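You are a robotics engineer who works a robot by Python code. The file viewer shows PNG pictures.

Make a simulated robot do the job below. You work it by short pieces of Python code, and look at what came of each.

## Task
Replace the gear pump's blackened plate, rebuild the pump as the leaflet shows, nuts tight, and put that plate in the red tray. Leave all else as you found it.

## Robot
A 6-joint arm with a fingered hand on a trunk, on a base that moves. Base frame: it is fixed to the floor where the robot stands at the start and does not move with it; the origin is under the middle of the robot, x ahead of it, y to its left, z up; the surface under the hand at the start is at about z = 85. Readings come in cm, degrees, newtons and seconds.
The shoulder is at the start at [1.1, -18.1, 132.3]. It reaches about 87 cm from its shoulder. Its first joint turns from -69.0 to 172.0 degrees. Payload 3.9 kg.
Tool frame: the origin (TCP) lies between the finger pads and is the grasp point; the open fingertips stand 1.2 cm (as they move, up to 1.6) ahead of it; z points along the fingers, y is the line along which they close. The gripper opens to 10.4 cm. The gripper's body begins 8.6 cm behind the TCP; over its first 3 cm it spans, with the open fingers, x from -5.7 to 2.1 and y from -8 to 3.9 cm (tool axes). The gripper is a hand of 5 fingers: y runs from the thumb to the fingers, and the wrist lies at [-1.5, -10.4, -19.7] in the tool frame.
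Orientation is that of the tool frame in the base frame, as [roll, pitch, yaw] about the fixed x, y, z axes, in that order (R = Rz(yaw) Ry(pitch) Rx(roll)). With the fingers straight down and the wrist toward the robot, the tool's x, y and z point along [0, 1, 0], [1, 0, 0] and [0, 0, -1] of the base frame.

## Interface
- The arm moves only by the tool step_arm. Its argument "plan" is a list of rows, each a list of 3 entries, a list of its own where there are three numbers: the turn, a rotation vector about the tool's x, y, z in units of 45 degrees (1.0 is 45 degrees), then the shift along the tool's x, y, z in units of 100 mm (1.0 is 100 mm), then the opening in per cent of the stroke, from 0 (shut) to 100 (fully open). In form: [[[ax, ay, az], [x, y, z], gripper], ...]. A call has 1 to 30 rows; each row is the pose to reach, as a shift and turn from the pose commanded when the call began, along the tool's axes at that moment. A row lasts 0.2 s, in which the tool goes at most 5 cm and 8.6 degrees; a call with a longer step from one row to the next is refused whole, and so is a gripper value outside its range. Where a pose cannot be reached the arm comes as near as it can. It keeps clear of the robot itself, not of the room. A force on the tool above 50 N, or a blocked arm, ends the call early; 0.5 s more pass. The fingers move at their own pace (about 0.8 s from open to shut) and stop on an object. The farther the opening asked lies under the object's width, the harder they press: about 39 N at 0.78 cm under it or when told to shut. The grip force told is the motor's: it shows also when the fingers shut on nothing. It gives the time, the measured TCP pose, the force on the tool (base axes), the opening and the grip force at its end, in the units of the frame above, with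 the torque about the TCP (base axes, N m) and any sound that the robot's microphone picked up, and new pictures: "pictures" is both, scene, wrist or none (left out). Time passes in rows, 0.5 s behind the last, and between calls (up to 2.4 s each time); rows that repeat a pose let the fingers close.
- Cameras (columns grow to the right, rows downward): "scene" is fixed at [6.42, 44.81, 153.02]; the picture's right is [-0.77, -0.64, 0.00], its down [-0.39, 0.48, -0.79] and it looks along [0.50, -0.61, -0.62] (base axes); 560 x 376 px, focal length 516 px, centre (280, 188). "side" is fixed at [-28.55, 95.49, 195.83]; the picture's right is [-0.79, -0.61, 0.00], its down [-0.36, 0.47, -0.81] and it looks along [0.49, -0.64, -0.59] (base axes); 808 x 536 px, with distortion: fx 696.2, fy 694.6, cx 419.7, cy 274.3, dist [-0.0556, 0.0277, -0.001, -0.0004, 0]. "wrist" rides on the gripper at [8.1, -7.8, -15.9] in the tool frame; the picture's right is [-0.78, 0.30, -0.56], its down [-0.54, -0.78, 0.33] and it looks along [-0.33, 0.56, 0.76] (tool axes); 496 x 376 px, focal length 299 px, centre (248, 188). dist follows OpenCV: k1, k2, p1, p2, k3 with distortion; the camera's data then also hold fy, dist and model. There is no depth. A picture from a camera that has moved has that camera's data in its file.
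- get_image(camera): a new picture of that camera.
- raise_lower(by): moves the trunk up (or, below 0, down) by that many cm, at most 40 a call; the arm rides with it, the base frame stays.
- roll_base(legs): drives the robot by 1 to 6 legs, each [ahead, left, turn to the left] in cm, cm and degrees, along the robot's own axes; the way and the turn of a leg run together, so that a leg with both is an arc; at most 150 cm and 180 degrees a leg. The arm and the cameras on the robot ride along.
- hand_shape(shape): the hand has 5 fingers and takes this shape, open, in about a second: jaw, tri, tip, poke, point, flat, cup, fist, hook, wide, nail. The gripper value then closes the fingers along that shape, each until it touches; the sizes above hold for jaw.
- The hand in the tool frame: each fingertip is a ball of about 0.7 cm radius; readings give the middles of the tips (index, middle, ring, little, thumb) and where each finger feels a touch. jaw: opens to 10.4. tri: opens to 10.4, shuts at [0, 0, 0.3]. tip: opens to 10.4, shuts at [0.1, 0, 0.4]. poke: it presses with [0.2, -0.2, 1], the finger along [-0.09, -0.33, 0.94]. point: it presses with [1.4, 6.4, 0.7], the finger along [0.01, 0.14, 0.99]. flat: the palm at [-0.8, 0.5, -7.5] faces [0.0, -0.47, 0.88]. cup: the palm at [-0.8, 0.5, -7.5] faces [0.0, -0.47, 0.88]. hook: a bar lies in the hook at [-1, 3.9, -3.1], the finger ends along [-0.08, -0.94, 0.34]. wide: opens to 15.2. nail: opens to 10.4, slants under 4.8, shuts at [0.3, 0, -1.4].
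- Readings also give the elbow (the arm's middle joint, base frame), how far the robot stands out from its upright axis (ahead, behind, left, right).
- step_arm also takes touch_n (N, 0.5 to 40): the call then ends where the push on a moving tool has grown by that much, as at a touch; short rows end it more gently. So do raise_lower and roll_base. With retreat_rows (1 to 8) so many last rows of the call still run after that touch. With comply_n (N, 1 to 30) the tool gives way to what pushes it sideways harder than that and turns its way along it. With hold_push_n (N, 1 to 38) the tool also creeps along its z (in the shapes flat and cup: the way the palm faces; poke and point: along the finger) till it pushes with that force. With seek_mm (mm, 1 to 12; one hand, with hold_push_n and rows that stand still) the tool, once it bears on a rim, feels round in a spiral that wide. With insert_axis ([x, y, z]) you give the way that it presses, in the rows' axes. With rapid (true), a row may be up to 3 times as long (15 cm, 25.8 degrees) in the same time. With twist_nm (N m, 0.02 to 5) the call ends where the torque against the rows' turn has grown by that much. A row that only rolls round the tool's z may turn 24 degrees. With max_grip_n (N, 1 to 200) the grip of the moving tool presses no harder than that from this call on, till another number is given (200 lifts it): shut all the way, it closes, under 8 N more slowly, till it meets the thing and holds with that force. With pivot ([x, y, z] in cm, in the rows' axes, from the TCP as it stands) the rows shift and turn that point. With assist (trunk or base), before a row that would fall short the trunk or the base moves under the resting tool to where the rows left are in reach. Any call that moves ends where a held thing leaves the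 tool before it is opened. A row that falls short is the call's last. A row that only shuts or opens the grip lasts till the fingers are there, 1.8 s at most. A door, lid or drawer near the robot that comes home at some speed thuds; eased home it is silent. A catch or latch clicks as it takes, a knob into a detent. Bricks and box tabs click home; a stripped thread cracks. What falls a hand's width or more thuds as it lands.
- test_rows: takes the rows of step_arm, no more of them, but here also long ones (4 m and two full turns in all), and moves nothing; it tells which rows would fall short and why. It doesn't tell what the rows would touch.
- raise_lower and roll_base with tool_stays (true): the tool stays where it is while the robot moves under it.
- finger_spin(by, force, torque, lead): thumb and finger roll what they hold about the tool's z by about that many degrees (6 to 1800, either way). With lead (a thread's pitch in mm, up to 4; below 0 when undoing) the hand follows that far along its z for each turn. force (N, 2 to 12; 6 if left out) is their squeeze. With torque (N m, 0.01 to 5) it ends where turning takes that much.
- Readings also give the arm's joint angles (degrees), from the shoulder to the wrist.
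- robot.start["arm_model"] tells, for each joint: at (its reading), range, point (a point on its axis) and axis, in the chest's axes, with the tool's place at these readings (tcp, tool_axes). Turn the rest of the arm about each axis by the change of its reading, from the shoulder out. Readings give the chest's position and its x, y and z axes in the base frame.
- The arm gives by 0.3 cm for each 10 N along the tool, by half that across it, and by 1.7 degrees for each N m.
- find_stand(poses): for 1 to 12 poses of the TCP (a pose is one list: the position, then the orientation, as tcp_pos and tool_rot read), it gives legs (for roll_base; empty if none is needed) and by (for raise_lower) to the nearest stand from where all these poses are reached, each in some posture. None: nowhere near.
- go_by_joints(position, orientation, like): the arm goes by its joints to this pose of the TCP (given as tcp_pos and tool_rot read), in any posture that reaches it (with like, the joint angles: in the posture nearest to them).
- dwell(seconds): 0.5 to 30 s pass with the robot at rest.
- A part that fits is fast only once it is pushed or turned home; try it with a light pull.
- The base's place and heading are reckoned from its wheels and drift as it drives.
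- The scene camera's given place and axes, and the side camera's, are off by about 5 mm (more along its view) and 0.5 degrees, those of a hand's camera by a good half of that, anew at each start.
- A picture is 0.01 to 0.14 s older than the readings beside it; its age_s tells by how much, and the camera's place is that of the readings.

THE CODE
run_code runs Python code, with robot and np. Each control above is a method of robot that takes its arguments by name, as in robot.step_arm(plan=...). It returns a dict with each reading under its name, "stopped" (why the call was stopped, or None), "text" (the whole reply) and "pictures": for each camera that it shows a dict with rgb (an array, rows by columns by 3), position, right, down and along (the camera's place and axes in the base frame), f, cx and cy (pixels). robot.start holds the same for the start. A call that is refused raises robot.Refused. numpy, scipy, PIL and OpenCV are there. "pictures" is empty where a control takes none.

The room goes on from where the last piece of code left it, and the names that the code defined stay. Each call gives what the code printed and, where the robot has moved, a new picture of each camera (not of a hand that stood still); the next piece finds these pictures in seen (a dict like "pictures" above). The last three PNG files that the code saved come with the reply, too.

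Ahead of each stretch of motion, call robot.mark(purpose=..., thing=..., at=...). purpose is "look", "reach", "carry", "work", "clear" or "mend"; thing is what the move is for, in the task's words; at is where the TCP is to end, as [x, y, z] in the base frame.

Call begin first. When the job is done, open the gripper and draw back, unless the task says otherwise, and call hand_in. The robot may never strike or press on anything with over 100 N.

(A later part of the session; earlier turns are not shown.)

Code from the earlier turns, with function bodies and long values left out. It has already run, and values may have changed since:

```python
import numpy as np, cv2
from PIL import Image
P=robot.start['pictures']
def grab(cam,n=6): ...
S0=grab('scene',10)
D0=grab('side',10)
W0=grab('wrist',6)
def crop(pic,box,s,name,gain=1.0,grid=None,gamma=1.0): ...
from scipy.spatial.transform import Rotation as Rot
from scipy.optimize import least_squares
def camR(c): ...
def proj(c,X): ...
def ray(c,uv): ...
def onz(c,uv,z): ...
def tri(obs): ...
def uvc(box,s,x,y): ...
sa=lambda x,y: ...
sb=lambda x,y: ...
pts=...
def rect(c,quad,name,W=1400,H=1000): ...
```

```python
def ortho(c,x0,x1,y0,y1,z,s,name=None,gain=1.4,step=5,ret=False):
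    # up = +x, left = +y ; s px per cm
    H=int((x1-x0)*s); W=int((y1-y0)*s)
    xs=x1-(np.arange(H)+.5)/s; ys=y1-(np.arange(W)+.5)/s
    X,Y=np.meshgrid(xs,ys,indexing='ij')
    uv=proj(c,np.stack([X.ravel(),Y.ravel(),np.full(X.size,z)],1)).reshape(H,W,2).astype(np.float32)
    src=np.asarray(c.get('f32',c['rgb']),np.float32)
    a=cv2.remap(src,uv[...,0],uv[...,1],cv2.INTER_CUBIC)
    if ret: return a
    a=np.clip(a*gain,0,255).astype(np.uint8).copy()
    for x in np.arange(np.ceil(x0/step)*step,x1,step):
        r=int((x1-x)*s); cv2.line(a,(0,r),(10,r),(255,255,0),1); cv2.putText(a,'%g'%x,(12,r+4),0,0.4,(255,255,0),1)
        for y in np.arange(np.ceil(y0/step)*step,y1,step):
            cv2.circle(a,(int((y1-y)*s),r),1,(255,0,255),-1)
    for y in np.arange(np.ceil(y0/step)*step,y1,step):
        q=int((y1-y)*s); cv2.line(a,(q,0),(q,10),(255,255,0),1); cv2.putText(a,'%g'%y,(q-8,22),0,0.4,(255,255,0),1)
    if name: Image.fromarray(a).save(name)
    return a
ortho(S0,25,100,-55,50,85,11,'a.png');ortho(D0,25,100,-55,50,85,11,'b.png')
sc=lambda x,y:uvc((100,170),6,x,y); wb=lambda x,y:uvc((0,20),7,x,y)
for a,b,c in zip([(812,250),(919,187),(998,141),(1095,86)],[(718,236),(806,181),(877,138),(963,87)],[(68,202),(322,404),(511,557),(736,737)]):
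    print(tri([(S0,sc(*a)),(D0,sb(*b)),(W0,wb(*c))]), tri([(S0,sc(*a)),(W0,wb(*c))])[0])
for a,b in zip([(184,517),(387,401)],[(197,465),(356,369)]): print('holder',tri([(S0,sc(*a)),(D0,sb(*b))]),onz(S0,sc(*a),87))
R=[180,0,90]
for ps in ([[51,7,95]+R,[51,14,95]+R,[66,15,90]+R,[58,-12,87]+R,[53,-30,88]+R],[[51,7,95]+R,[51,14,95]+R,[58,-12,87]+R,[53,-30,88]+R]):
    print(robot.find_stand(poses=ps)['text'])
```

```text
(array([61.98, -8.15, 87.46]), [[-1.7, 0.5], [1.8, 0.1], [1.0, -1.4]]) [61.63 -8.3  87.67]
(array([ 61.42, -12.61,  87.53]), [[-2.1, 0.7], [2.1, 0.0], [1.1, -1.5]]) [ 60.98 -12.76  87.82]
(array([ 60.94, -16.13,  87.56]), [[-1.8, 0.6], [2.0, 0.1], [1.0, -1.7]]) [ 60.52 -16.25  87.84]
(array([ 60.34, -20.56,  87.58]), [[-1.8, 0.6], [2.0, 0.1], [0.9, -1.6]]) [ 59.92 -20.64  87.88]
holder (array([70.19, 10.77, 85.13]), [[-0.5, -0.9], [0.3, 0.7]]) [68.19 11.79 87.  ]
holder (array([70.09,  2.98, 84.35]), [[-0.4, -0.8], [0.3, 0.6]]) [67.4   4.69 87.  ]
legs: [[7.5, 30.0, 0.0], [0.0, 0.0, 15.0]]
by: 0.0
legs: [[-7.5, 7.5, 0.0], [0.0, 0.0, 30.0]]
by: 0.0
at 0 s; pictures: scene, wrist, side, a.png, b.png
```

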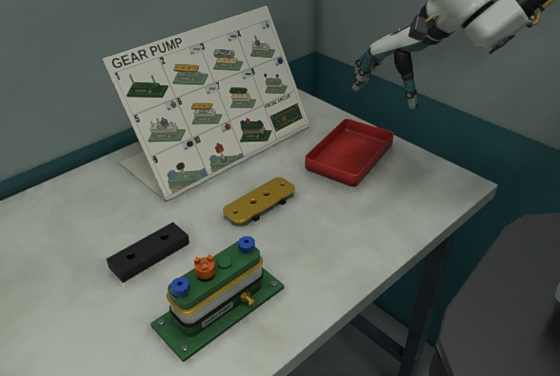

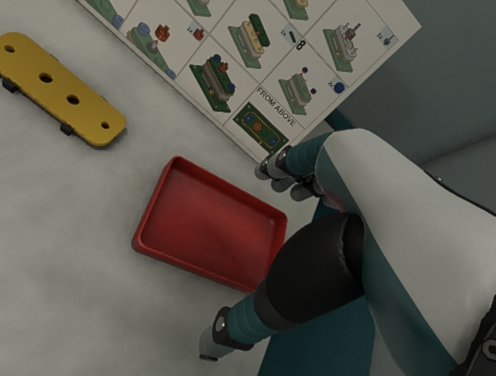

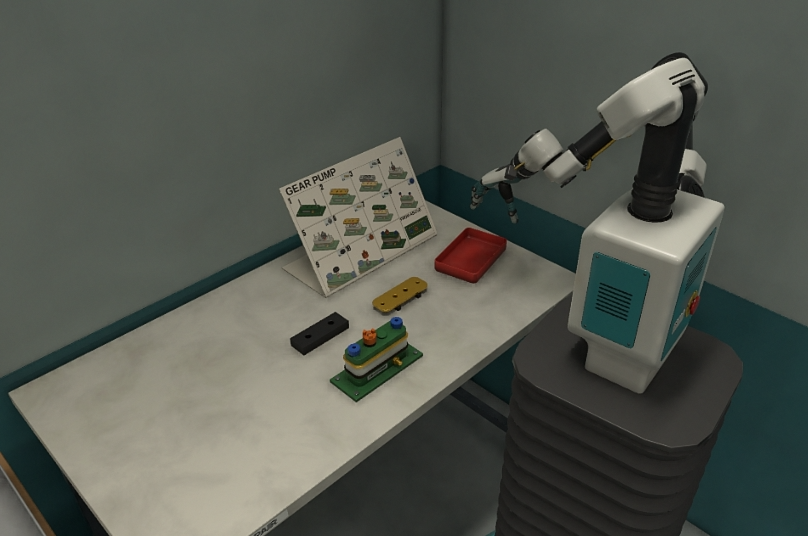

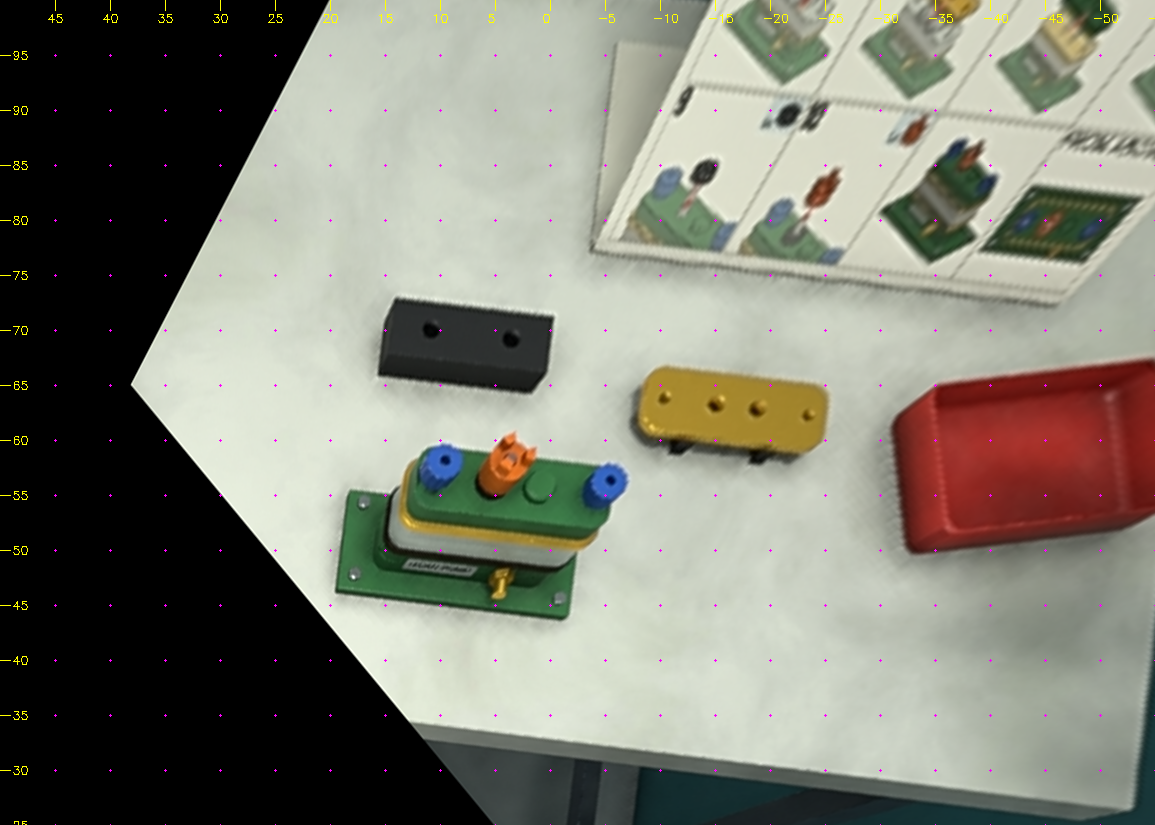

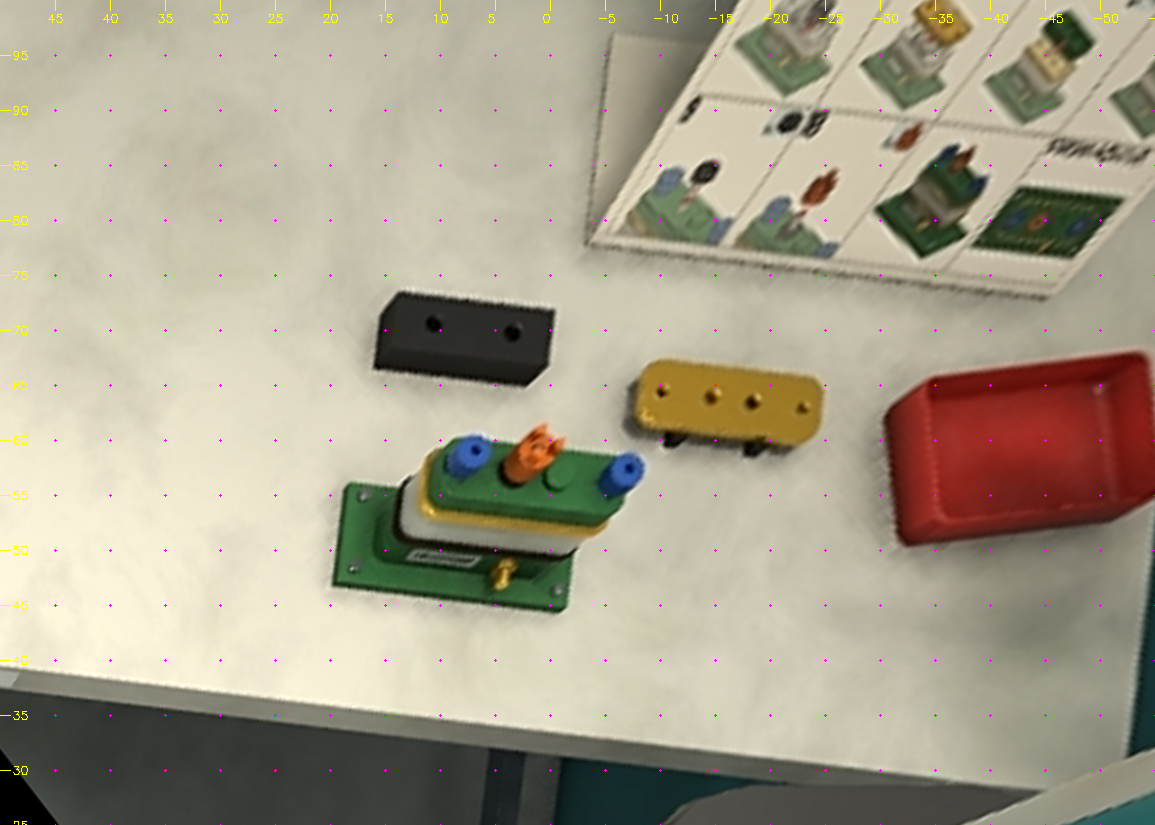

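```python
AM=robot.start['arm_model']
def fk(q,chp,chR):
    R=np.eye(3); t=np.zeros(3); pts=[]
    for i in range(7):
        a=np.array(AM['axis'][i]); p=np.array(AM['point'][i])
        pts.append(chp+chR@(R@p+t))
        if np.linalg.norm(a)<0.5: continue
        Ri=Rot.from_rotvec(a/np.linalg.norm(a)*np.radians(q[i]-AM['at'][i])).as_matrix()
        t=R@(p-Ri@p)+t; R=R@Ri
    return chp+chR@(R@np.array(AM['tcp'])+t), chR@R@np.array(AM['tool_axes']).T, pts
lo=np.array([r[0] for r in AM['range']]); hi=np.array([r[1] for r in AM['range']]); ix=[0,1,3,4,5,6]
def Rm(rpy): return Rot.from_euler('xyz',rpy,degrees=True).as_matrix()
def ik(p,R,chp,chR,q0=None):
    q0=np.array(AM['at'] if q0 is None else q0,float)
    def f(x):
        q=q0.copy(); q[ix]=x; P_,R_,_=fk(q,chp,chR)
        return np.r_[P_-p,20*Rot.from_matrix(R_@R.T).as_rotvec()]
    s=least_squares(f,np.clip(q0[ix],lo[ix]+.01,hi[ix]-.01),bounds=(lo[ix],hi[ix]))
    q=q0.copy(); q[ix]=s.x; return q,np.linalg.norm(s.fun)
chp0=np.array(robot.start['chest position']); chR0=np.array(robot.start['chest axes']).T
print(fk(AM['at'],chp0,chR0)[:2])
T={'pumpL':[50.5,15,95],'pumpLhi':[50.5,15,103],'pumpC':[50,8.5,88],'holdL':[68.2,11.8,90],'holdLhi':[68.2,11.8,98],'plate':[61,-14.4,87.5],'tray':[56.5,-40,88],'park':[42,-10,86],'parkL':[55,28,86]}
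for d,h in [((0,0,0),0),((0,0,-10),0),((0,15,0),0),((0,15,-8),0),((2,20,-8),0),((2,25,-8),0)]:
    print('---',d,h)
    Rz=Rm([0,0,h]); cp=Rz@(chp0)+np.array(d); cR=Rz@chR0
    for k,p in T.items():
        q,e=ik(np.array(p,float),Rm([180,0,83]),cp,cR); print(k,np.round(q),round(e,2), fk(q,cp,cR)[2][3])
```

```text
(array([ 46.87, -34.05, 106.74]), array([[-0.,  1., -0.],
       [ 1.,  0., -0.],
       [-0., -0., -1.]]))
--- (0, 0, 0) 0
pumpL [-57. 147.   0. 134. -34. -52. 172.] 31.34 [ 26.1  -36.16 144.71]
pumpLhi [-47. 147.   0. 139. -31. -48. 172.] 29.63 [ 23.53 -36.16 148.9 ]
pumpC [-66. 147.   0. 127. -35. -52. 172.] 27.94 [ 27.66 -36.16 140.91]
holdL [-59. 147.   0. 119. -35. -48. 172.] 38.77 [ 26.47 -36.16 143.95]
holdLhi [-51. 147.   0. 122. -32. -45. 172.] 36.68 [ 24.65 -36.16 147.29]
plate [-66. 147.   0. 104. -24. -34. 172.] 17.28 [ 27.71 -36.16 140.74]
tray [-66. 137.   0.  84. -28.  -9. 172.] 7.54 [ 24.51 -40.65 139.33]
park [-66. 147.   0. 122. -22. -38. 172.] 12.03 [ 27.71 -36.16 140.74]
parkL [-64. 147.   0. 132. -42. -57. 172.] 46.42 [ 27.46 -36.16 141.49]
--- (0, 0, -10) 0
pumpL [-44. 147.   0. 140. -30. -47. 172.] 29.3 [ 22.71 -36.16 139.96]
pumpLhi [-32. 147.   0. 143. -24. -40. 172.] 28.38 [ 18.61 -36.16 144.03]
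pumpC [-54. 147.   0. 133. -30. -47. 172.] 25.12 [ 25.29 -36.16 136.24]
holdL [-49. 147.   0. 123. -32. -44. 172.] 36.25 [ 24.1  -36.16 138.12]
holdLhi [-41. 147.   0. 126. -28. -39. 172.] 34.88 [ 21.49 -36.16 141.36]
plate [-56. 147.   0. 108. -21. -28. 172.] 13.88 [ 25.85 -36.16 135.21]
tray [-63. 140.   0.  81. -15.  -3. 161.] 1.1 [ 25.03 -39.54 130.88]
park [-60. 147.   0. 129. -19. -45. 169.] 8.25 [ 26.74 -36.16 133.33]
parkL [-55. 147.   0. 137. -39. -55. 172.] 43.75 [ 25.52 -36.16 135.83]
--- (0, 15, 0) 0
pumpL [-58. 147.   0. 127. -27. -44. 172.] 19.38 [ 26.22 -21.16 144.47]
pumpLhi [-47. 147.   0. 131. -23. -38. 172.] 17.55 [ 23.48 -21.16 148.98]
pumpC [-66. 147.   0. 119. -27. -43. 172.] 16.51 [ 27.71 -21.16 140.74]
holdL [-61. 147.   0. 109. -29. -40. 172.] 28.14 [ 26.9  -21.16 142.97]
holdLhi [-53. 147.   0. 112. -26. -36. 172.] 25.82 [ 25.11 -21.16 146.53]
plate [-66. 147.   0.  90. -18. -16. 172.] 10.14 [ 27.71 -21.16 140.74]
tray [-66. 135.   0.  82. 133.  10.   8.] 9.1 [ 23.6  -26.68 138.93]
park [-66. 143.   0. 116.  -3. -34. 152.] 5.96 [ 26.58 -22.93 140.24]
parkL [-66. 147.   0. 125. -37. -53. 172.] 34.33 [ 27.65 -21.16 140.95]
--- (0, 15, -8) 0
pumpL [-47. 147.   0. 131. -23. -38. 172.] 17.55 [ 23.48 -21.16 140.98]
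pumpLhi [-35. 147.   0. 133. -17. -30. 172.] 16.45 [ 19.62 -21.16 145.17]
pumpC [-57. 147.   0. 123. -24. -40. 172.] 13.94 [ 26.13 -21.16 136.65]
holdL [-53. 147.   0. 112. -26. -36. 172.] 25.82 [ 25.11 -21.16 138.53]
holdLhi [-44. 147.   0. 115. -22. -30. 172.] 24.14 [ 22.71 -21.16 141.96]
plate [-64. 147.   0.  89. -18. -16. 172.] 5.57 [ 27.48 -21.16 133.45]
tray [-66. 135.   0.  77. 105.   6.  37.] 3.05 [ 23.62 -26.65 130.94]
park [-63. 142.   0. 122.  -5. -43. 151.] 0.0 [ 25.76 -23.58 133.14]
parkL [-57. 147.   0. 130. -34. -50. 172.] 31.92 [ 26.08 -21.16 136.76]
--- (2, 20, -8) 0
pumpL [-48. 147.   0. 129. -20. -36. 172.] 12.88 [ 25.71 -16.16 140.67]
pumpLhi [-36. 147.   0. 132. -14. -27. 170.] 11.93 [ 21.77 -16.16 145.04]
pumpC [-59. 147.   0. 121. -21. -37. 172.] 9.39 [ 28.44 -16.16 136.01]
holdL [-54. 147.   0. 110. -23. -32. 172.] 21.15 [ 27.35 -16.16 138.13]
holdLhi [-45. 147.   0. 112. -20. -26. 172.] 19.42 [ 24.96 -16.16 141.65]
plate [-66. 147.   0.  82. -18.  -8. 172.] 2.16 [ 29.71 -16.16 132.74]
tray [-66. 128.   0.  75.  92.   7.  43.] 3.51 [ 23.02 -24.16 129.79]
park [-61. 125.   0. 122.  -6. -40. 136.] 0.0 [ 21.12 -25.29 130.77]
parkL [-58. 147.   0. 129. -32. -48. 172.] 27.04 [ 28.24 -16.16 136.44]
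--- (2, 25, -8) 0
pumpL [-48. 147.   0. 125. -17. -32. 170.] 9.28 [ 25.88 -11.16 140.42]
pumpLhi [-36. 147.   0. 130.  -5. -25. 162.] 8.46 [ 21.79 -11.16 145.03]
pumpC [-60. 147.   0. 117. -17. -34. 169.] 5.95 [ 28.61 -11.16 135.64]
holdL [-55. 147.   0. 105. -22. -28. 172.] 17.86 [ 27.66 -11.16 137.56]
holdLhi [-47. 147.   0. 107. -18. -22. 172.] 16.07 [ 25.41 -11.16 141.07]
plate [-66. 143.   0.  79. -16.  -4. 165.] 2.79 [ 28.53 -13.01 132.22]
tray [-66. 125.   0.  71.  88.   7.  44.] 5.52 [ 21.54 -20.36 129.14]
park [-57. 113.   0. 118.  -4. -34. 122.] 0.0 [ 15.45 -23.68 128.66]
parkL [-58. 147.   0. 126. -29. -45. 172.] 23.13 [ 28.3  -11.16 136.31]
at 0 s; pictures: none, as the robot has not moved
```

```python
import time
AX=np.array(AM['axis'],float); AX[ix]/=np.linalg.norm(AX[ix],axis=1)[:,None]; PT=np.array(AM['point'],float); AT=np.array(AM['at'],float)
def rodr(a,t):
    K=np.array([[0,-a[2],a[1]],[a[2],0,-a[0]],[-a[1],a[0],0]]); return np.eye(3)+np.sin(t)*K+(1-np.cos(t))*K@K
TA=np.array(AM['tool_axes']).T; TC=np.array(AM['tcp'])
def fkj(q):
    R=np.eye(3); t=np.zeros(3); ax=[];ps=[]
    for i in ix:
        ax.append(R@AX[i]); ps.append(R@PT[i]+t)
        Ri=rodr(AX[i],np.radians(q[i]-AT[i])); t=R@(PT[i]-Ri@PT[i])+t; R=R@Ri
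    p=R@TC+t; ax=np.array(ax); ps=np.array(ps)
    return p,R@TA,np.r_[np.cross(ax,p-ps).T,20*ax.T],ps
def ik2(p,R,cp,cR,q0,it=40):
    pl=cR.T@(p-cp); Rl=cR.T@R; q=np.array(q0,float)
    for k in range(it):
        P_,R_,J,ps=fkj(q); E=Rl@R_.T
        e=np.r_[pl-P_,20*Rot.from_matrix(E).as_rotvec()]
        if np.linalg.norm(e)<0.02: break
        dq=J.T@np.linalg.solve(J@J.T+0.3*np.eye(6),e); dq*=min(1,0.35/np.abs(dq).max())
        q[ix]=np.clip(q[ix]+np.degrees(dq),lo[ix],hi[ix])
    return q,np.linalg.norm(e),np.linalg.svd(J)[1][-1],cp+cR@ps[2]
rng=np.random.default_rng(0)
def allsol(p,R,cp,cR,n=40):
    out=[]
    for i in range(n):
        q0=rng.uniform(lo,hi); q,e,s,el=ik2(np.array(p,float),R,cp,cR,q0,80)
        if e<0.05 and not any(np.abs(q-o[0]).max()<3 for o in out): out.append((q,s,el))
    return out
for o in allsol([47,-34,106.5],Rm([180,0,90]),chp0,chR0): print('start',np.round(o[0]),round(o[1],1),o[2])
Rz=Rm([0,0,15]); cp=Rz@chp0+[5,25,0]; cR=Rz@chR0
for k,p in T.items():
    for o in allsol(p,Rm([180,0,83]),cp,cR,25): print(k,np.round(o[0]),round(o[1],1),o[2])
for z in (92,98,104):
  print(z,[onz(D0,uv,z)[:2] for uv in [(513,365),(540,325),(742,368),(690,446),(600,425)]])
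crop(D0,(490,180,760,470),3.5,'a.png',1.6,20)
```

```text
start [  18.   55.    0.  104. -128.   79. -168.] 6.3 [  9.73 -45.35 115.26]
start [ -37.  134.    0.  102.  -91.   12. -134.] 1.7 [ 17.13 -42.13 148.76]
start [ 17.  35.   0. 121.  32. -95.  17.] 5.2 [ 11.76 -36.98 107.05]
start [-36. 120.   0. 121.  35. -27.  89.] 5.0 [ 13.2  -46.82 143.91]
pumpL [  3. -15.   0. 121. -25. -86.  11.] 7.8 [ 12.75  17.09 100.44]
pumpLhi [  13.  -17.    0.  127.  -29. -100.    5.] 6.7 [ 17.7   19.68 102.04]
pumpC [ -7.   2.   0. 117. -12. -75.  23.] 8.4 [ 9.81  6.06 99.1 ]
holdL [ 25.   3.   0.  80. -10. -70.  22.] 10.3 [ 27.34  10.17 103.57]
holdLhi [ 29.   4.   0.  89.  -9. -83.  19.] 10.6 [ 29.46  10.5  104.94]
plate [   0.   57.    0.   72. -128.   44. -170.] 5.7 [ 20.9  -18.29 114.31]
plate [ -1.  45.   0.  89.  29. -54.  27.] 7.8 [ 19.13 -14.27 108.85]
tray [ 17.  61.   0.  36.  79. -45. -34.] 1.7 [ 25.56 -18.15 117.65]
92 [array([22.25, -4.16]), array([ 24.27, -19.5 ]), array([-18.  , -33.32]), array([-16.6 ,  -5.29]), array([-0.38,  0.22])]
98 [array([19.32,  1.6 ]), array([ 21.22, -12.86]), array([-18.61, -25.88]), array([-17.29,   0.54]), array([-2.01,  5.72])]
104 [array([16.38,  7.36]), array([18.17, -6.21]), array([-19.22, -18.44]), array([-17.98,   6.36]), array([-3.64, 11.23])]
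at 0 s; pictures: a.png
```

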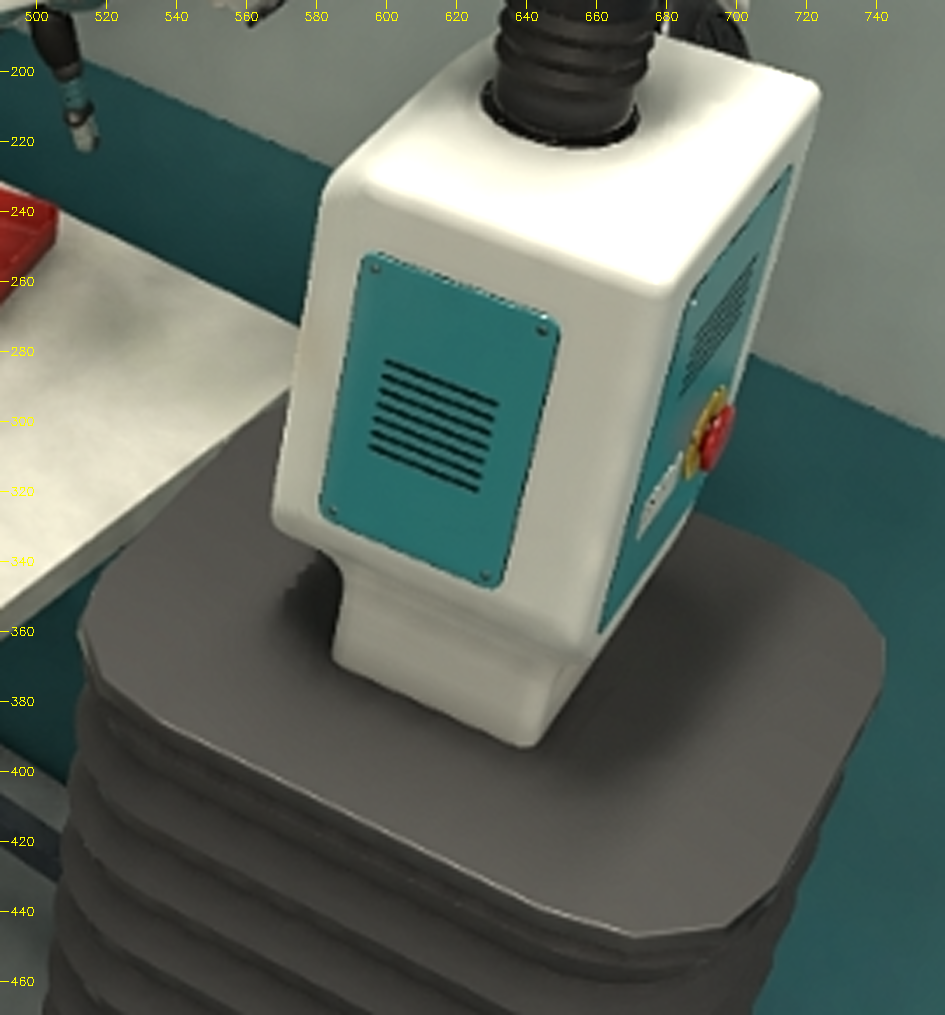

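```python
T2={'nutL':([50.5,15,95],83),'hiC':([50,8.5,104],83),'pumpC':([50,8.5,88],83),'holdL':([68.2,11.8,90],83),'plate':([61,-14.4,87.5],83),'tray':([56,-40,88],88),'park':([40,-12,86],83),'park2':([48,-20,86],83)}
res=[]
t0=time.time()
for br,q0 in (('dn',[15,35,0,100,20,-70,17]),('up',[-45,135,0,100,0,-35,130])):
 for bx in (-10,-5,0,3):
  for by in (0,10,20,30):
   if (33+0.114*by-bx)<30.5: continue
   for h in (0,15,30,45,60):
    for dz in (0,-10):
        Rz=Rm([0,0,h]); cp=Rz@chp0+[bx,by,dz]; cR=Rz@chR0
        rows=[];ok=True
        for k in ['tray','nutL','holdL','hiC','pumpC','plate','park','park2']:
            p,yaw=T2[k]
            q,e,s,el=ik2(np.array(p,float),Rm([180,0,yaw]),cp,cR,q0,40)
            if e>0.1: ok=False;break
            rows.append((k,q,s,cR.T@(el-cp)))
        if ok:
            res.append((min(r[2] for r in rows),br,bx,by,h,dz,rows))
print(time.time()-t0,len(res))
res.sort(key=lambda r:-r[0])
for r in res[:40]: print(round(r[0],1),r[1:6],'minq2',round(min(x[1][1] for x in r[6])),'min elbow z',round(min(x[3][2] for x in r[6]),1))
```

```text
3.68269944190979 3
2.9 ('dn', 3, 20, 15, 0) minq2 -23 min elbow z -32.7
2.2 ('dn', 0, 20, 15, 0) minq2 -19 min elbow z -32.5
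1.9 ('dn', -5, 0, 30, 0) minq2 -21 min elbow z -31.5
at 0 s; pictures: none, as the robot has not moved
```

```python
res=[]
t0=time.time()
def tryT(cp,cR,q0):
    best=None
    for yaw in (72,85,97,110,120):
        q,e,s,el=ik2(np.array([56,-40,87.5]),Rm([180,0,yaw]),cp,cR,q0,40)
        c=(s if e<0.1 else -e,yaw,np.round(q))
        if best is None or c[0]>best[0]: best=c
    return best
for br,q0 in (('dn',[15,35,0,100,20,-70,17]),('up',[-45,135,0,100,0,-35,130])):
 for bx in (-15,-10,-5,0,3,6):
  for by in (-10,0,10,15,20,25,30,40):
   if (33+0.114*by-bx)<29: continue
   for h in (-7,0,7,15,22,30,45,60):
    for dz in (3,-5,-12):
        Rz=Rm([0,0,h]); cp=Rz@chp0+[bx,by,dz]; cR=Rz@chR0
        rows=[];ok=True
        for k in ['nutL','holdL','hiC','pumpC','plate','park','park2']:
            p,yaw=T2[k]
            q,e,s,el=ik2(np.array(p,float),Rm([180,0,yaw]),cp,cR,q0,30)
            if e>0.1: ok=False;break
            rows.append((k,q,s,cR.T@(el-cp)))
        if ok:
            res.append((min(r[2] for r in rows),br,bx,by,h,dz,rows,tryT(cp,cR,rows[4][1])))
print(time.time()-t0,len(res))
res.sort(key=lambda r:-min(r[0],r[7][0]))
for r in res[:45]: print(round(r[0],1),r[1:6],'q2',round(min(x[1][1] for x in r[6])),round(max(x[1][1] for x in r[6])),'elb nutL',r[6][0][3],'tray',round(r[7][0],1),r[7][1:])
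print('up')
for r in [r for r in res if r[1]=='up'][:10]: print(round(r[0],1),r[1:6],'q2',round(min(x[1][1] for x in r[6])),round(max(x[1][1] for x in r[6])),'elb nutL',r[6][0][3],'tray',round(r[7][0],1),r[7][1:])
```

```text
26.219133377075195 57
5.4 ('dn', -5, 15, 15, -5) q2 -22 48 elb nutL [ 19.64  -5.36 -26.4 ] tray 4.9 (72, array([ 21.,  52.,   0.,  57.,  41., -52.,  10.]))
4.2 ('dn', -5, 10, 22, -5) q2 -21 57 elb nutL [ 19.85  -6.14 -26.62] tray 4.1 (72, array([ -8.,  66.,   0.,  75.,  46., -44.,  38.]))
5.5 ('dn', 3, 20, 15, 3) q2 -22 54 elb nutL [  9.47  -5.59 -30.29] tray 3.9 (72, array([  4.,  55.,   0.,  54.,  55., -37.,   5.]))
5.2 ('dn', 0, 15, 22, 3) q2 -18 54 elb nutL [ 11.79  -7.56 -30.49] tray 3.8 (72, array([-13.,  61.,   0.,  64.,  50., -31.,  28.]))
5.4 ('dn', -5, 10, 30, 3) q2 -10 55 elb nutL [ 15.75 -12.26 -30.41] tray 3.5 (72, array([-21.,  64.,   0.,  65.,  46., -28.,  44.]))
5.2 ('dn', -5, 15, 22, 3) q2 -12 48 elb nutL [ 15.91 -10.87 -30.07] tray 3.4 (72, array([ 13.,  53.,   0.,  45.,  49., -38.,   7.]))
3.8 ('dn', 3, 15, 22, 3) q2 -22 59 elb nutL [  9.26  -5.18 -30.16] tray 3.3 (97, array([-19.,  69.,   0.,  62., 100., -28., -29.]))
3.2 ('dn', 0, 20, 22, 3) q2 -9 64 elb nutL [ 10.39 -12.35 -31.99] tray 2.9 (72, array([ -1.,  60.,   0.,  48.,  65., -33.,   4.]))
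2.9 ('dn', -5, 10, 22, 3) q2 -18 40 elb nutL [ 17.15  -7.38 -28.53] tray 5.0 (72, array([  4.,  52.,   0.,  60.,  39., -41.,  24.]))
3.1 ('dn', -5, 15, 30, 3) q2 -2 65 elb nutL [ 13.66 -16.42 -31.58] tray 2.9 (72, array([-12.,  63.,   0.,  52.,  62., -28.,  21.]))
6.5 ('dn', 0, 20, 15, 3) q2 -18 49 elb nutL [ 12.05  -7.63 -30.45] tray 2.8 (72, array([ 21.,  51.,   0.,  40.,  53., -40.,  -7.]))
2.3 ('dn', -10, 10, 22, -12) q2 -15 62 elb nutL [ 26.24  -8.95 -22.86] tray 4.3 (72, array([ 15.,  62.,   0.,  67.,  44., -58.,  24.]))
2.9 ('dn', -5, 20, 15, -5) q2 -14 59 elb nutL [ 19.41  -9.5  -28.08] tray 2.1 (72, array([ 37.,  51.,   0.,  34.,  44., -49.,  -9.]))
1.9 ('dn', 3, 10, 30, 3) q2 -21 66 elb nutL [  9.46  -5.95 -30.43] tray 2.5 (120, array([-31.,  65.,   0.,  40., -29.,  44.,  85.]))
3.2 ('dn', 0, 10, 30, 3) q2 -16 61 elb nutL [ 11.87  -8.57 -30.79] tray 1.5 (72, array([-49.,  74.,   0.,  73.,  20., -14.,  91.]))
1.3 ('dn', -10, 15, 22, -5) q2 -8 58 elb nutL [ 22.6  -12.92 -26.9 ] tray 2.6 (72, array([ 30.,  54.,   0.,  39.,  44., -48.,   1.]))
1.1 ('dn', 3, 20, 22, 3) q2 -13 73 elb nutL [  7.9  -10.18 -31.96] tray 2.8 (72, array([-19.,  65.,   0.,  60.,  66., -25.,  18.]))
1.0 ('dn', 6, 25, 15, 3) q2 -15 69 elb nutL [  5.99  -9.18 -31.89] tray 2.6 (72, array([  7.,  58.,   0.,  44.,  70., -36., -12.]))
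0.0 ('dn', -5, 15, 15, 3) q2 -20 36 elb nutL [ 16.99  -6.68 -28.34] tray 2.4 (72, array([ 33.,  44.,   0.,  33.,  40., -40.,  -5.]))
2.2 ('dn', 0, 25, 7, -5) q2 -21 64 elb nutL [ 16.46  -5.96 -28.3 ] tray -0.6 (72, array([ 62.,  45.,   0.,   7.,  40., -44., -33.]))
2.7 ('dn', 3, 25, 15, 3) q2 -12 61 elb nutL [  8.58 -11.15 -32.08] tray -1.2 (72, array([ 29.,  53.,   0.,  24.,  64., -40., -27.]))
4.6 ('dn', -5, 0, 30, -5) q2 -22 47 elb nutL [ 21.64  -5.38 -25.12] tray -1.3 (110, array([-55., 105.,   0.,  66., 164., -19., -70.]))
6.8 ('dn', 3, 25, 7, 3) q2 -21 46 elb nutL [ 10.42  -5.81 -30.19] tray -2.7 (72, array([ 55.,  44.,   0.,   2.,  51., -37., -41.]))
1.1 ('dn', -10, 20, 15, -12) q2 -10 71 elb nutL [ 25.97 -11.72 -23.97] tray -2.9 (72, array([ 72.,  46.,   0.,   4.,  27., -47., -23.]))
5.3 ('dn', -5, 20, 22, 3) q2 -4 55 elb nutL [ 14.45 -15.22 -31.25] tray -2.9 (72, array([ 46.,  51.,   0.,   3.,  58., -35., -34.]))
0.7 ('dn', -5, 25, 7, -12) q2 -17 73 elb nutL [ 23.56  -8.1  -24.88] tray -3.6 (72, array([ 50.,  45.,   0.,  37.,  36., -58., -15.]))
2.4 ('dn', -5, 0, 45, 3) q2 -4 65 elb nutL [ 16.63 -15.64 -30.46] tray -4.0 (85, array([-66.,  76.,   0.,  61., -33.,   0., 155.]))
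4.3 ('dn', 0, 25, 15, 3) q2 -9 56 elb nutL [ 11.15 -12.81 -31.9 ] tray -4.1 (72, array([ 50.,  50.,   0.,   2.,  58., -37., -41.]))
3.4 ('dn', -5, 20, 15, 3) q2 -13 43 elb nutL [ 16.27 -10.45 -29.82] tray -4.2 (72, array([ 31.,  45.,   0.,  33.,  46., -42., -10.]))
3.2 ('dn', 3, 30, 0, -5) q2 -22 62 elb nutL [ 15.39  -5.25 -28.44] tray -5.7 (72, array([ 45.,  42.,   0.,  35.,  43., -56., -24.]))
7.2 ('dn', 0, 25, 7, 3) q2 -18 42 elb nutL [ 13.01  -7.42 -30.11] tray -5.8 (72, array([ 37.,  42.,   0.,  31.,  46., -45., -20.]))
3.3 ('dn', 6, 30, 7, 3) q2 -13 59 elb nutL [  7.51 -10.29 -32.03] tray -6.3 (72, array([ 38.,  48.,   0.,  22.,  59., -44., -34.]))
1.8 ('dn', 0, 0, 45, 3) q2 -11 65 elb nutL [ 13.47 -11.61 -31.08] tray -6.5 (97, array([-65.,  72.,   0.,  66., -13.,   6., 123.]))
5.0 ('dn', -5, 25, 7, -5) q2 -16 47 elb nutL [ 20.2   -8.64 -27.36] tray -7.0 (72, array([ 52.,  42.,   0.,  24.,  37., -52., -22.]))
6.8 ('dn', 6, 30, 0, 3) q2 -22 45 elb nutL [  9.2   -5.57 -30.33] tray -7.3 (72, array([ 39.,  41.,   0.,  30.,  49., -48., -29.]))
5.8 ('dn', 0, -10, 45, 3) q2 -18 29 elb nutL [ 19.07  -7.51 -27.61] tray -8.0 (120, array([-57.,  70.,   0.,  69., -19.,  15., 103.]))
5.5 ('dn', 0, 30, 0, -5) q2 -20 51 elb nutL [ 17.61  -6.67 -28.04] tray -8.5 (72, array([ 56.,  39.,   0.,  22.,  37., -53., -30.]))
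7.1 ('dn', 3, 30, 0, 3) q2 -19 41 elb nutL [ 11.77  -6.86 -30.26] tray -9.6 (72, array([ 50.,  38.,   0.,  16.,  46., -44., -35.]))
5.1 ('dn', 3, 30, 7, 3) q2 -11 54 elb nutL [ 10.15 -11.58 -31.9 ] tray -9.7 (72, array([ 36.,  46.,   0.,  28.,  56., -47., -29.]))
2.6 ('dn', -10, 20, 30, 3) q2 10 64 elb nutL [ 14.95 -23.51 -30.62] tray -10.1 (72, array([ 16.,  56.,   0.,  30.,  69., -40., -12.]))
4.3 ('dn', -5, 30, 0, -12) q2 -17 49 elb nutL [ 24.4   -8.11 -24.2 ] tray -10.3 (72, array([ 75.,  36.,   0.,   6.,  27., -52., -34.]))
4.5 ('dn', -5, 25, 15, 3) q2 -5 49 elb nutL [ 15.35 -14.99 -30.92] tray -10.5 (72, array([ 42.,  46.,   0.,  17.,  53., -42., -27.]))
4.8 ('dn', 0, 30, 0, 3) q2 -17 37 elb nutL [ 14.33  -8.   -29.87] tray -10.6 (72, array([ 61.,  36.,   0.,   2.,  41., -39., -40.]))
2.7 ('dn', -5, 25, 22, 3) q2 5 64 elb nutL [ 12.59 -20.43 -31.79] tray -10.9 (72, array([ 22.,  54.,   0.,  30.,  67., -44., -20.]))
6.2 ('dn', 0, 30, 7, 3) q2 -9 49 elb nutL [ 12.75 -12.68 -31.48] tray -12.1 (72, array([ 49.,  43.,   0.,  13.,  51., -45., -37.]))
up
at 0 s; pictures: none, as the robot has not moved
```

```python
cur={'p':np.array(robot.start['tcp_pos']),'R':Rm(robot.start['tool_rot']),'g':100}
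def row(p,R,g,p0=None,R0=None):
    p0=cur['p'] if p0 is None else p0; R0=cur['R'] if R0 is None else R0
    return [list(map(float,np.degrees(Rot.from_matrix(R0.T@R).as_rotvec())/45)),list(map(float,R0.T@(np.array(p,float)-p0)/10)),float(g)]
def emu(p,yaw,bx,by,h,dz):
    Rz=Rm([0,0,-h]); return Rz@(np.array(p,float)-[bx,by,dz]),yaw-h
for st in [(-5,15,15,-5),(0,15,22,3),(-5,15,22,3),(-5,10,30,3)]:
    print('=====',st)
    for k in ['nutL','pumpC','holdL','tray','park']:
        p,yaw=T2[k]
        if k=='tray': yaw=72
        pe,ye=emu(p,yaw,*st)
        r=robot.test_rows(plan=[row(pe,Rm([180,0,ye]),100)])
        print(k,pe,ye,r['text'].replace('\n',' | '))
```

```text
ow bent (base frame): [[57.0, -22.1, 92.9], [56.4, -23.8, 92.8], [55.8, -25.3, 93.2], [55.1, -26.6, 95.1], [45.9, -18.3, 93.0]]
holdL [ 69.88 -22.04  95.  ] 68 would fall short: row 1 (row 1: joint 2 at its end (1 is at the shoulder); short by 18.3 cm and 14.0 degrees; another posture of the arm reaches the last pose; with assist the robot looks for a place from which the rows are in reach) | fingertips at the last pose, as now bent (base frame): [[75.4, -23.7, 95.0], [74.9, -25.3, 94.9], [74.2, -26.9, 95.3], [73.5, -28.2, 97.2], [64.4, -19.8, 95.0]]
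tray [ 44.69 -68.91  93.  ] 57 would fall short: row 1 (row 1: the arm can't take that pose from this posture; short by 6.7 cm and 6.0 degrees; another posture of the arm reaches the last pose; with assist the robot looks for a place from which the rows are in reach) | fingertips at the last pose, as now bent (base frame): [[49.8, -71.6, 93.0], [48.9, -73.1, 92.9], [48.0, -74.5, 93.3], [47.0, -75.6, 95.2], [39.6, -65.7, 93.1]]
park [ 36.48 -37.73  91.  ] 68 every row is in reach | fingertips at the last pose, as now bent (base frame): [[42.0, -39.3, 90.9], [41.5, -41.0, 90.8], [40.8, -42.5, 91.2], [40.1, -43.8, 93.1], [31.0, -35.5, 91.0]]
===== (0, 15, 22, 3)
nutL [ 46.82 -18.92  92.  ] 61 would fall short: row 1 (row 1: joint 2 at its end (1 is at the shoulder); short by 9.7 cm and 14.0 degrees; no clear posture reaches the last pose from here; it does with the base 0.0 cm ahead and 10.0 to the left; it does with the tool turned by [14.0, 4.0, 0.0] degrees about the base axes; with assist the robot looks for a place from which the rows are in reach) | fingertips at the last pose, as now bent (base frame): [[52.1, -21.2, 91.9], [51.4, -22.7, 91.8], [50.6, -24.2, 92.2], [49.7, -25.4, 94.1], [41.6, -16.1, 91.9]]
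pumpC [ 43.92 -24.76  85.  ] 61 would fall short: row 1 (row 1: joint 1, 2 at its end (1 is at the shoulder); short by 8.0 cm and 10.0 degrees; the last pose is in reach with the trunk moved by -20.0 cm; with assist the robot looks for a place from which the rows are in reach) | fingertips at the last pose, as now bent (base frame): [[49.3, -27.1, 84.9], [48.5, -28.6, 84.8], [47.7, -30.1, 85.2], [46.8, -31.3, 87.1], [38.7, -21.9, 84.9]]
holdL [ 62.04 -28.52  87.  ] 61 would fall short: row 1 (row 1: joint 2 at its end (1 is at the shoulder); short by 13.2 cm and 16.0 degrees; another posture of the arm reaches the last pose; with assist the robot looks for a place from which the rows are in reach) | fingertips at the last pose, as now bent (base frame): [[67.4, -30.8, 87.0], [66.6, -32.4, 86.9], [65.8, -33.9, 87.3], [64.9, -35.1, 89.2], [56.8, -25.7, 87.0]]
tray [ 31.32 -71.97  85.  ] 50 would fall short: row 1 (row 1: the arm can't take that pose from this posture; short by 33.7 cm and 29.0 degrees; another posture of the arm reaches the last pose; with assist the robot looks for a place from which the rows are in reach) | fingertips at the last pose, as now bent (base frame): [[36.1, -75.3, 85.0], [35.0, -76.6, 84.9], [34.0, -77.9, 85.3], [32.8, -78.9, 87.2], [26.7, -68.2, 85.1]]
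park [ 26.97 -40.02  83.  ] 61 would fall short: row 1 (row 1: joint 1 at its end (1 is at the shoulder); short by 7.5 cm and 7.0 degrees; another posture of the arm reaches the last pose; with assist the robot looks for a place from which the rows are in reach) | fingertips at the last pose, as now bent (base frame): [[32.3, -42.3, 82.9], [31.6, -43.9, 82.8], [30.7, -45.3, 83.2], [29.8, -46.6, 85.1], [21.8, -37.2, 82.9]]
===== (-5, 15, 22, 3)
nutL [ 51.46 -20.79  92.  ] 61 would fall short: row 1 (row 1: joint 2 at its end (1 is at the shoulder); short by 10.0 cm and 15.0 degrees; no clear posture reaches the last pose from here; it does with the base 7.1 cm ahead and 7.1 to the left; it does with the tool turned by [7.0, 13.0, 0.0] degrees about the base axes; with assist the robot looks for a place from which the rows are in reach) | fingertips at the last pose, as now bent (base frame): [[56.8, -23.1, 91.9], [56.0, -24.6, 91.8], [55.2, -26.1, 92.2], [54.3, -27.3, 94.1], [46.3, -17.9, 92.0]]
pumpC [ 48.56 -26.63  85.  ] 61 would fall short: row 1 (row 1: joint 1, 2 at its end (1 is at the shoulder); short by 8.1 cm and 10.0 degrees; another posture of the arm reaches the last pose; with assist the robot looks for a place from which the rows are in reach) | fingertips at the last pose, as now bent (base frame): [[53.9, -28.9, 84.9], [53.2, -30.5, 84.8], [52.3, -32.0, 85.2], [51.4, -33.2, 87.1], [43.4, -23.8, 85.0]]
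holdL [ 66.67 -30.39  87.  ] 61 would fall short: row 1 (row 1: joint 2 at its end (1 is at the shoulder); short by 15.5 cm and 17.0 degrees; another posture of the arm reaches the last pose; with assist the robot looks for a place from which the rows are in reach) | fingertips at the last pose, as now bent (base frame): [[72.0, -32.7, 87.0], [71.3, -34.3, 86.9], [70.4, -35.7, 87.3], [69.5, -36.9, 89.2], [61.5, -27.6, 87.0]]
tray [ 35.95 -73.85  85.  ] 50 would fall short: row 1 (row 1: the arm can't take that pose from this posture; short by 14.5 cm and 12.0 degrees; another posture of the arm reaches the last pose; with assist the robot looks for a place from which the rows are in reach) | fingertips at the last pose, as now bent (base frame): [[40.7, -77.1, 85.0], [39.7, -78.5, 84.9], [38.6, -79.8, 85.3], [37.5, -80.8, 87.2], [31.4, -70.1, 85.1]]
park [ 31.61 -41.89  83.  ] 61 would fall short: row 1 (row 1: joint 1 at its end (1 is at the shoulder); short by 7.0 cm and 7.0 degrees; another posture of the arm reaches the last pose; with assist the robot looks for a place from which the rows are in reach) | fingertips at the last pose, as now bent (base frame): [[36.9, -44.2, 82.9], [36.2, -45.7, 82.8], [35.4, -47.2, 83.2], [34.5, -48.4, 85.1], [26.4, -39.0, 83.0]]
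===== (-5, 10, 30, 3)
nutL [ 50.56 -23.42  92.  ] 53 would fall short: row 1 (row 1: joint 2 at its end (1 is at the shoulder); short by 8.5 cm and 17.0 degrees; the last pose is in reach with the trunk moved by -15.0 cm; with assist the robot looks for a place from which the rows are in reach) | fingertips at the last pose, as now bent (base frame): [[55.5, -26.4, 91.9], [54.6, -27.9, 91.8], [53.5, -29.2, 92.2], [52.5, -30.3, 94.1], [45.8, -19.9, 92.0]]
pumpC [ 46.88 -28.8   85.  ] 53 would fall short: row 1 (row 1: joint 1, 2 at its end (1 is at the shoulder); short by 7.5 cm and 12.0 degrees; another posture of the arm reaches the last pose; with assist the robot looks for a place from which the rows are in reach) | fingertips at the last pose, as now bent (base frame): [[51.8, -31.8, 84.9], [50.9, -33.3, 84.8], [49.9, -34.6, 85.2], [48.8, -35.7, 87.1], [42.1, -25.3, 85.0]]
holdL [ 64.29 -35.04  87.  ] 53 would fall short: row 1 (row 1: joint 1, 2 at its end (1 is at the shoulder); short by 12.4 cm and 17.0 degrees; another posture of the arm reaches the last pose; with assist the robot looks for a place from which the rows are in reach) | fingertips at the last pose, as now bent (base frame): [[69.2, -38.1, 87.0], [68.3, -39.5, 86.9], [67.3, -40.9, 87.3], [66.2, -41.9, 89.2], [59.5, -31.5, 87.0]]
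tray [ 27.83 -73.8   85.  ] 42 would fall short: row 1 (row 1: the arm can't take that pose from this posture; short by 38.2 cm and 38.0 degrees; another posture of the arm reaches the last pose; with assist the robot looks for a place from which the rows are in reach) | fingertips at the last pose, as now bent (base frame): [[32.1, -77.7, 85.0], [30.9, -78.9, 84.9], [29.6, -80.1, 85.3], [28.3, -80.9, 87.2], [23.8, -69.4, 85.1]]
park [ 27.97 -41.55  83.  ] 53 would fall short: row 1 (row 1: joint 1 at its end (1 is at the shoulder); short by 7.7 cm and 9.0 degrees; another posture of the arm reaches the last pose; with assist the robot looks for a place from which the rows are in reach) | fingertips at the last pose, as now bent (base frame): [[32.9, -44.6, 82.9], [32.0, -46.0, 82.8], [30.9, -47.3, 83.2], [29.9, -48.4, 85.1], [23.2, -38.0, 83.0]]
at 0 s; pictures: scene, wrist, side
```

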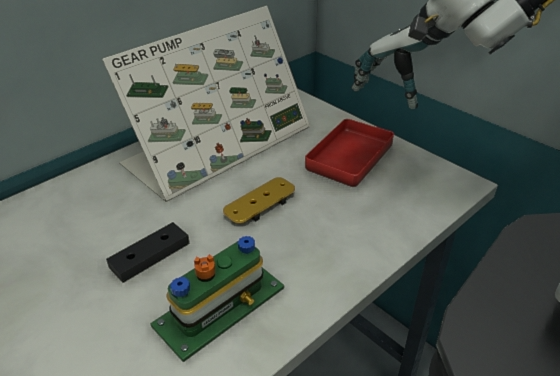

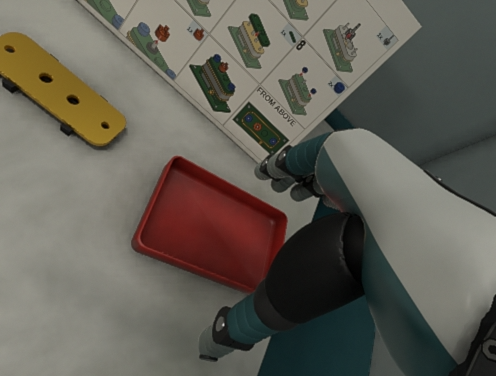

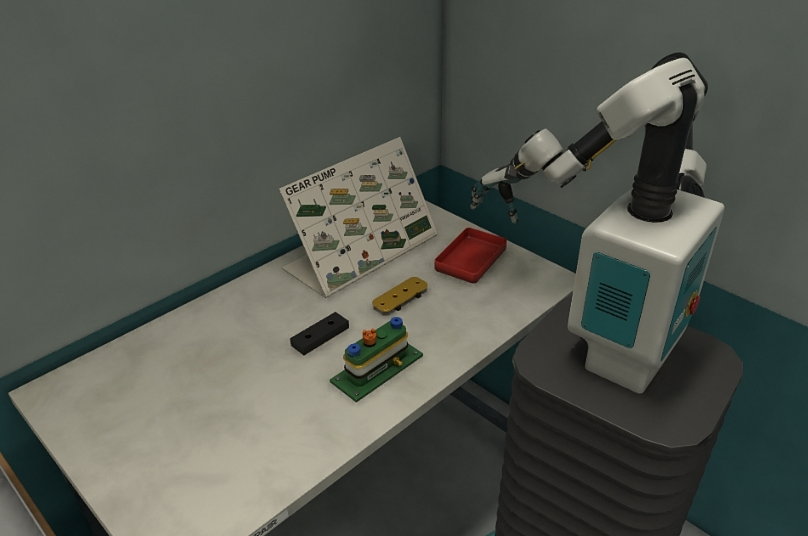

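```python
def oracle(p,yaw):
    t=robot.test_rows(plan=[row(p,Rm([180,0,yaw]),100)])['text']
    return 'A' if 'every row is in reach' in t else ('B' if 'another posture of the arm reaches' in t else '-')
t0=time.time(); data=[]
for z in (90,100,108):
    print('z',z)
    for x in (42,50,58,66,74):
        s=''
        for y in (-5,-12,-19,-26,-33):
            q,e,sv,el=ik2(np.array([x,y,z],float),Rm([180,0,75]),chp0,chR0,[15,20,0,100,10,-70,17],60)
            if e>0.1: s+='      x      |'; continue
            o=oracle([x,y,z],75); data.append((q,o)); s+=' %s %3d %3d %3d|'%(o,q[0],q[1],q[3])
        print(x,s)
print(time.time()-t0)
```

```text
z 90
42       x      |      x      | -   0 -16 114| B  -1   1 116| B  -4  19 114|
50       x      |      x      | -  11 -11  98| B  11   0 100| B  11  13  98|
58       x      | -  25 -18  75| B  25  -8  79| B  25   0  80| B  25  10  78|
66  B  44 -19  40| B  41 -13  48| B  40  -6  52| B  41   0  52| B  43   7  48|
74       x      |      x      |      x      |      x      |      x      |
z 100
42       x      |      x      | -   9 -20 124| A   7   1 126| A   2  26 126|
50       x      |      x      | -  19 -14 108| B  19   1 110| A  17  16 109|
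58       x      | -  31 -20  86| B  31 -10  89| B  31   0  90| B  31  11  89|
66  B  47 -22  55| B  45 -15  62| B  44  -7  65| B  44   0  66| B  46   8  63|
74       x      |      x      | B  69  -5  15|      x      |      x      |
z 108
42       x      |      x      | -  21 -21 127| A  19   1 131| A  12  32 132|
50       x      |      x      | -  29 -15 112| B  28   1 114| A  26  18 113|
58       x      | -  39 -21  89| B  39 -10  93| B  38   0  94| B  38  12  93|
66       x      | B  51 -16  66| B  50  -8  70| B  50   0  70| B  52   9  67|
74       x      | B  72 -12  24| B  69  -6  30| B  71   0  28| B  80   6  10|
10.30341649055481
at 0 s; pictures: scene, wrist, side
```

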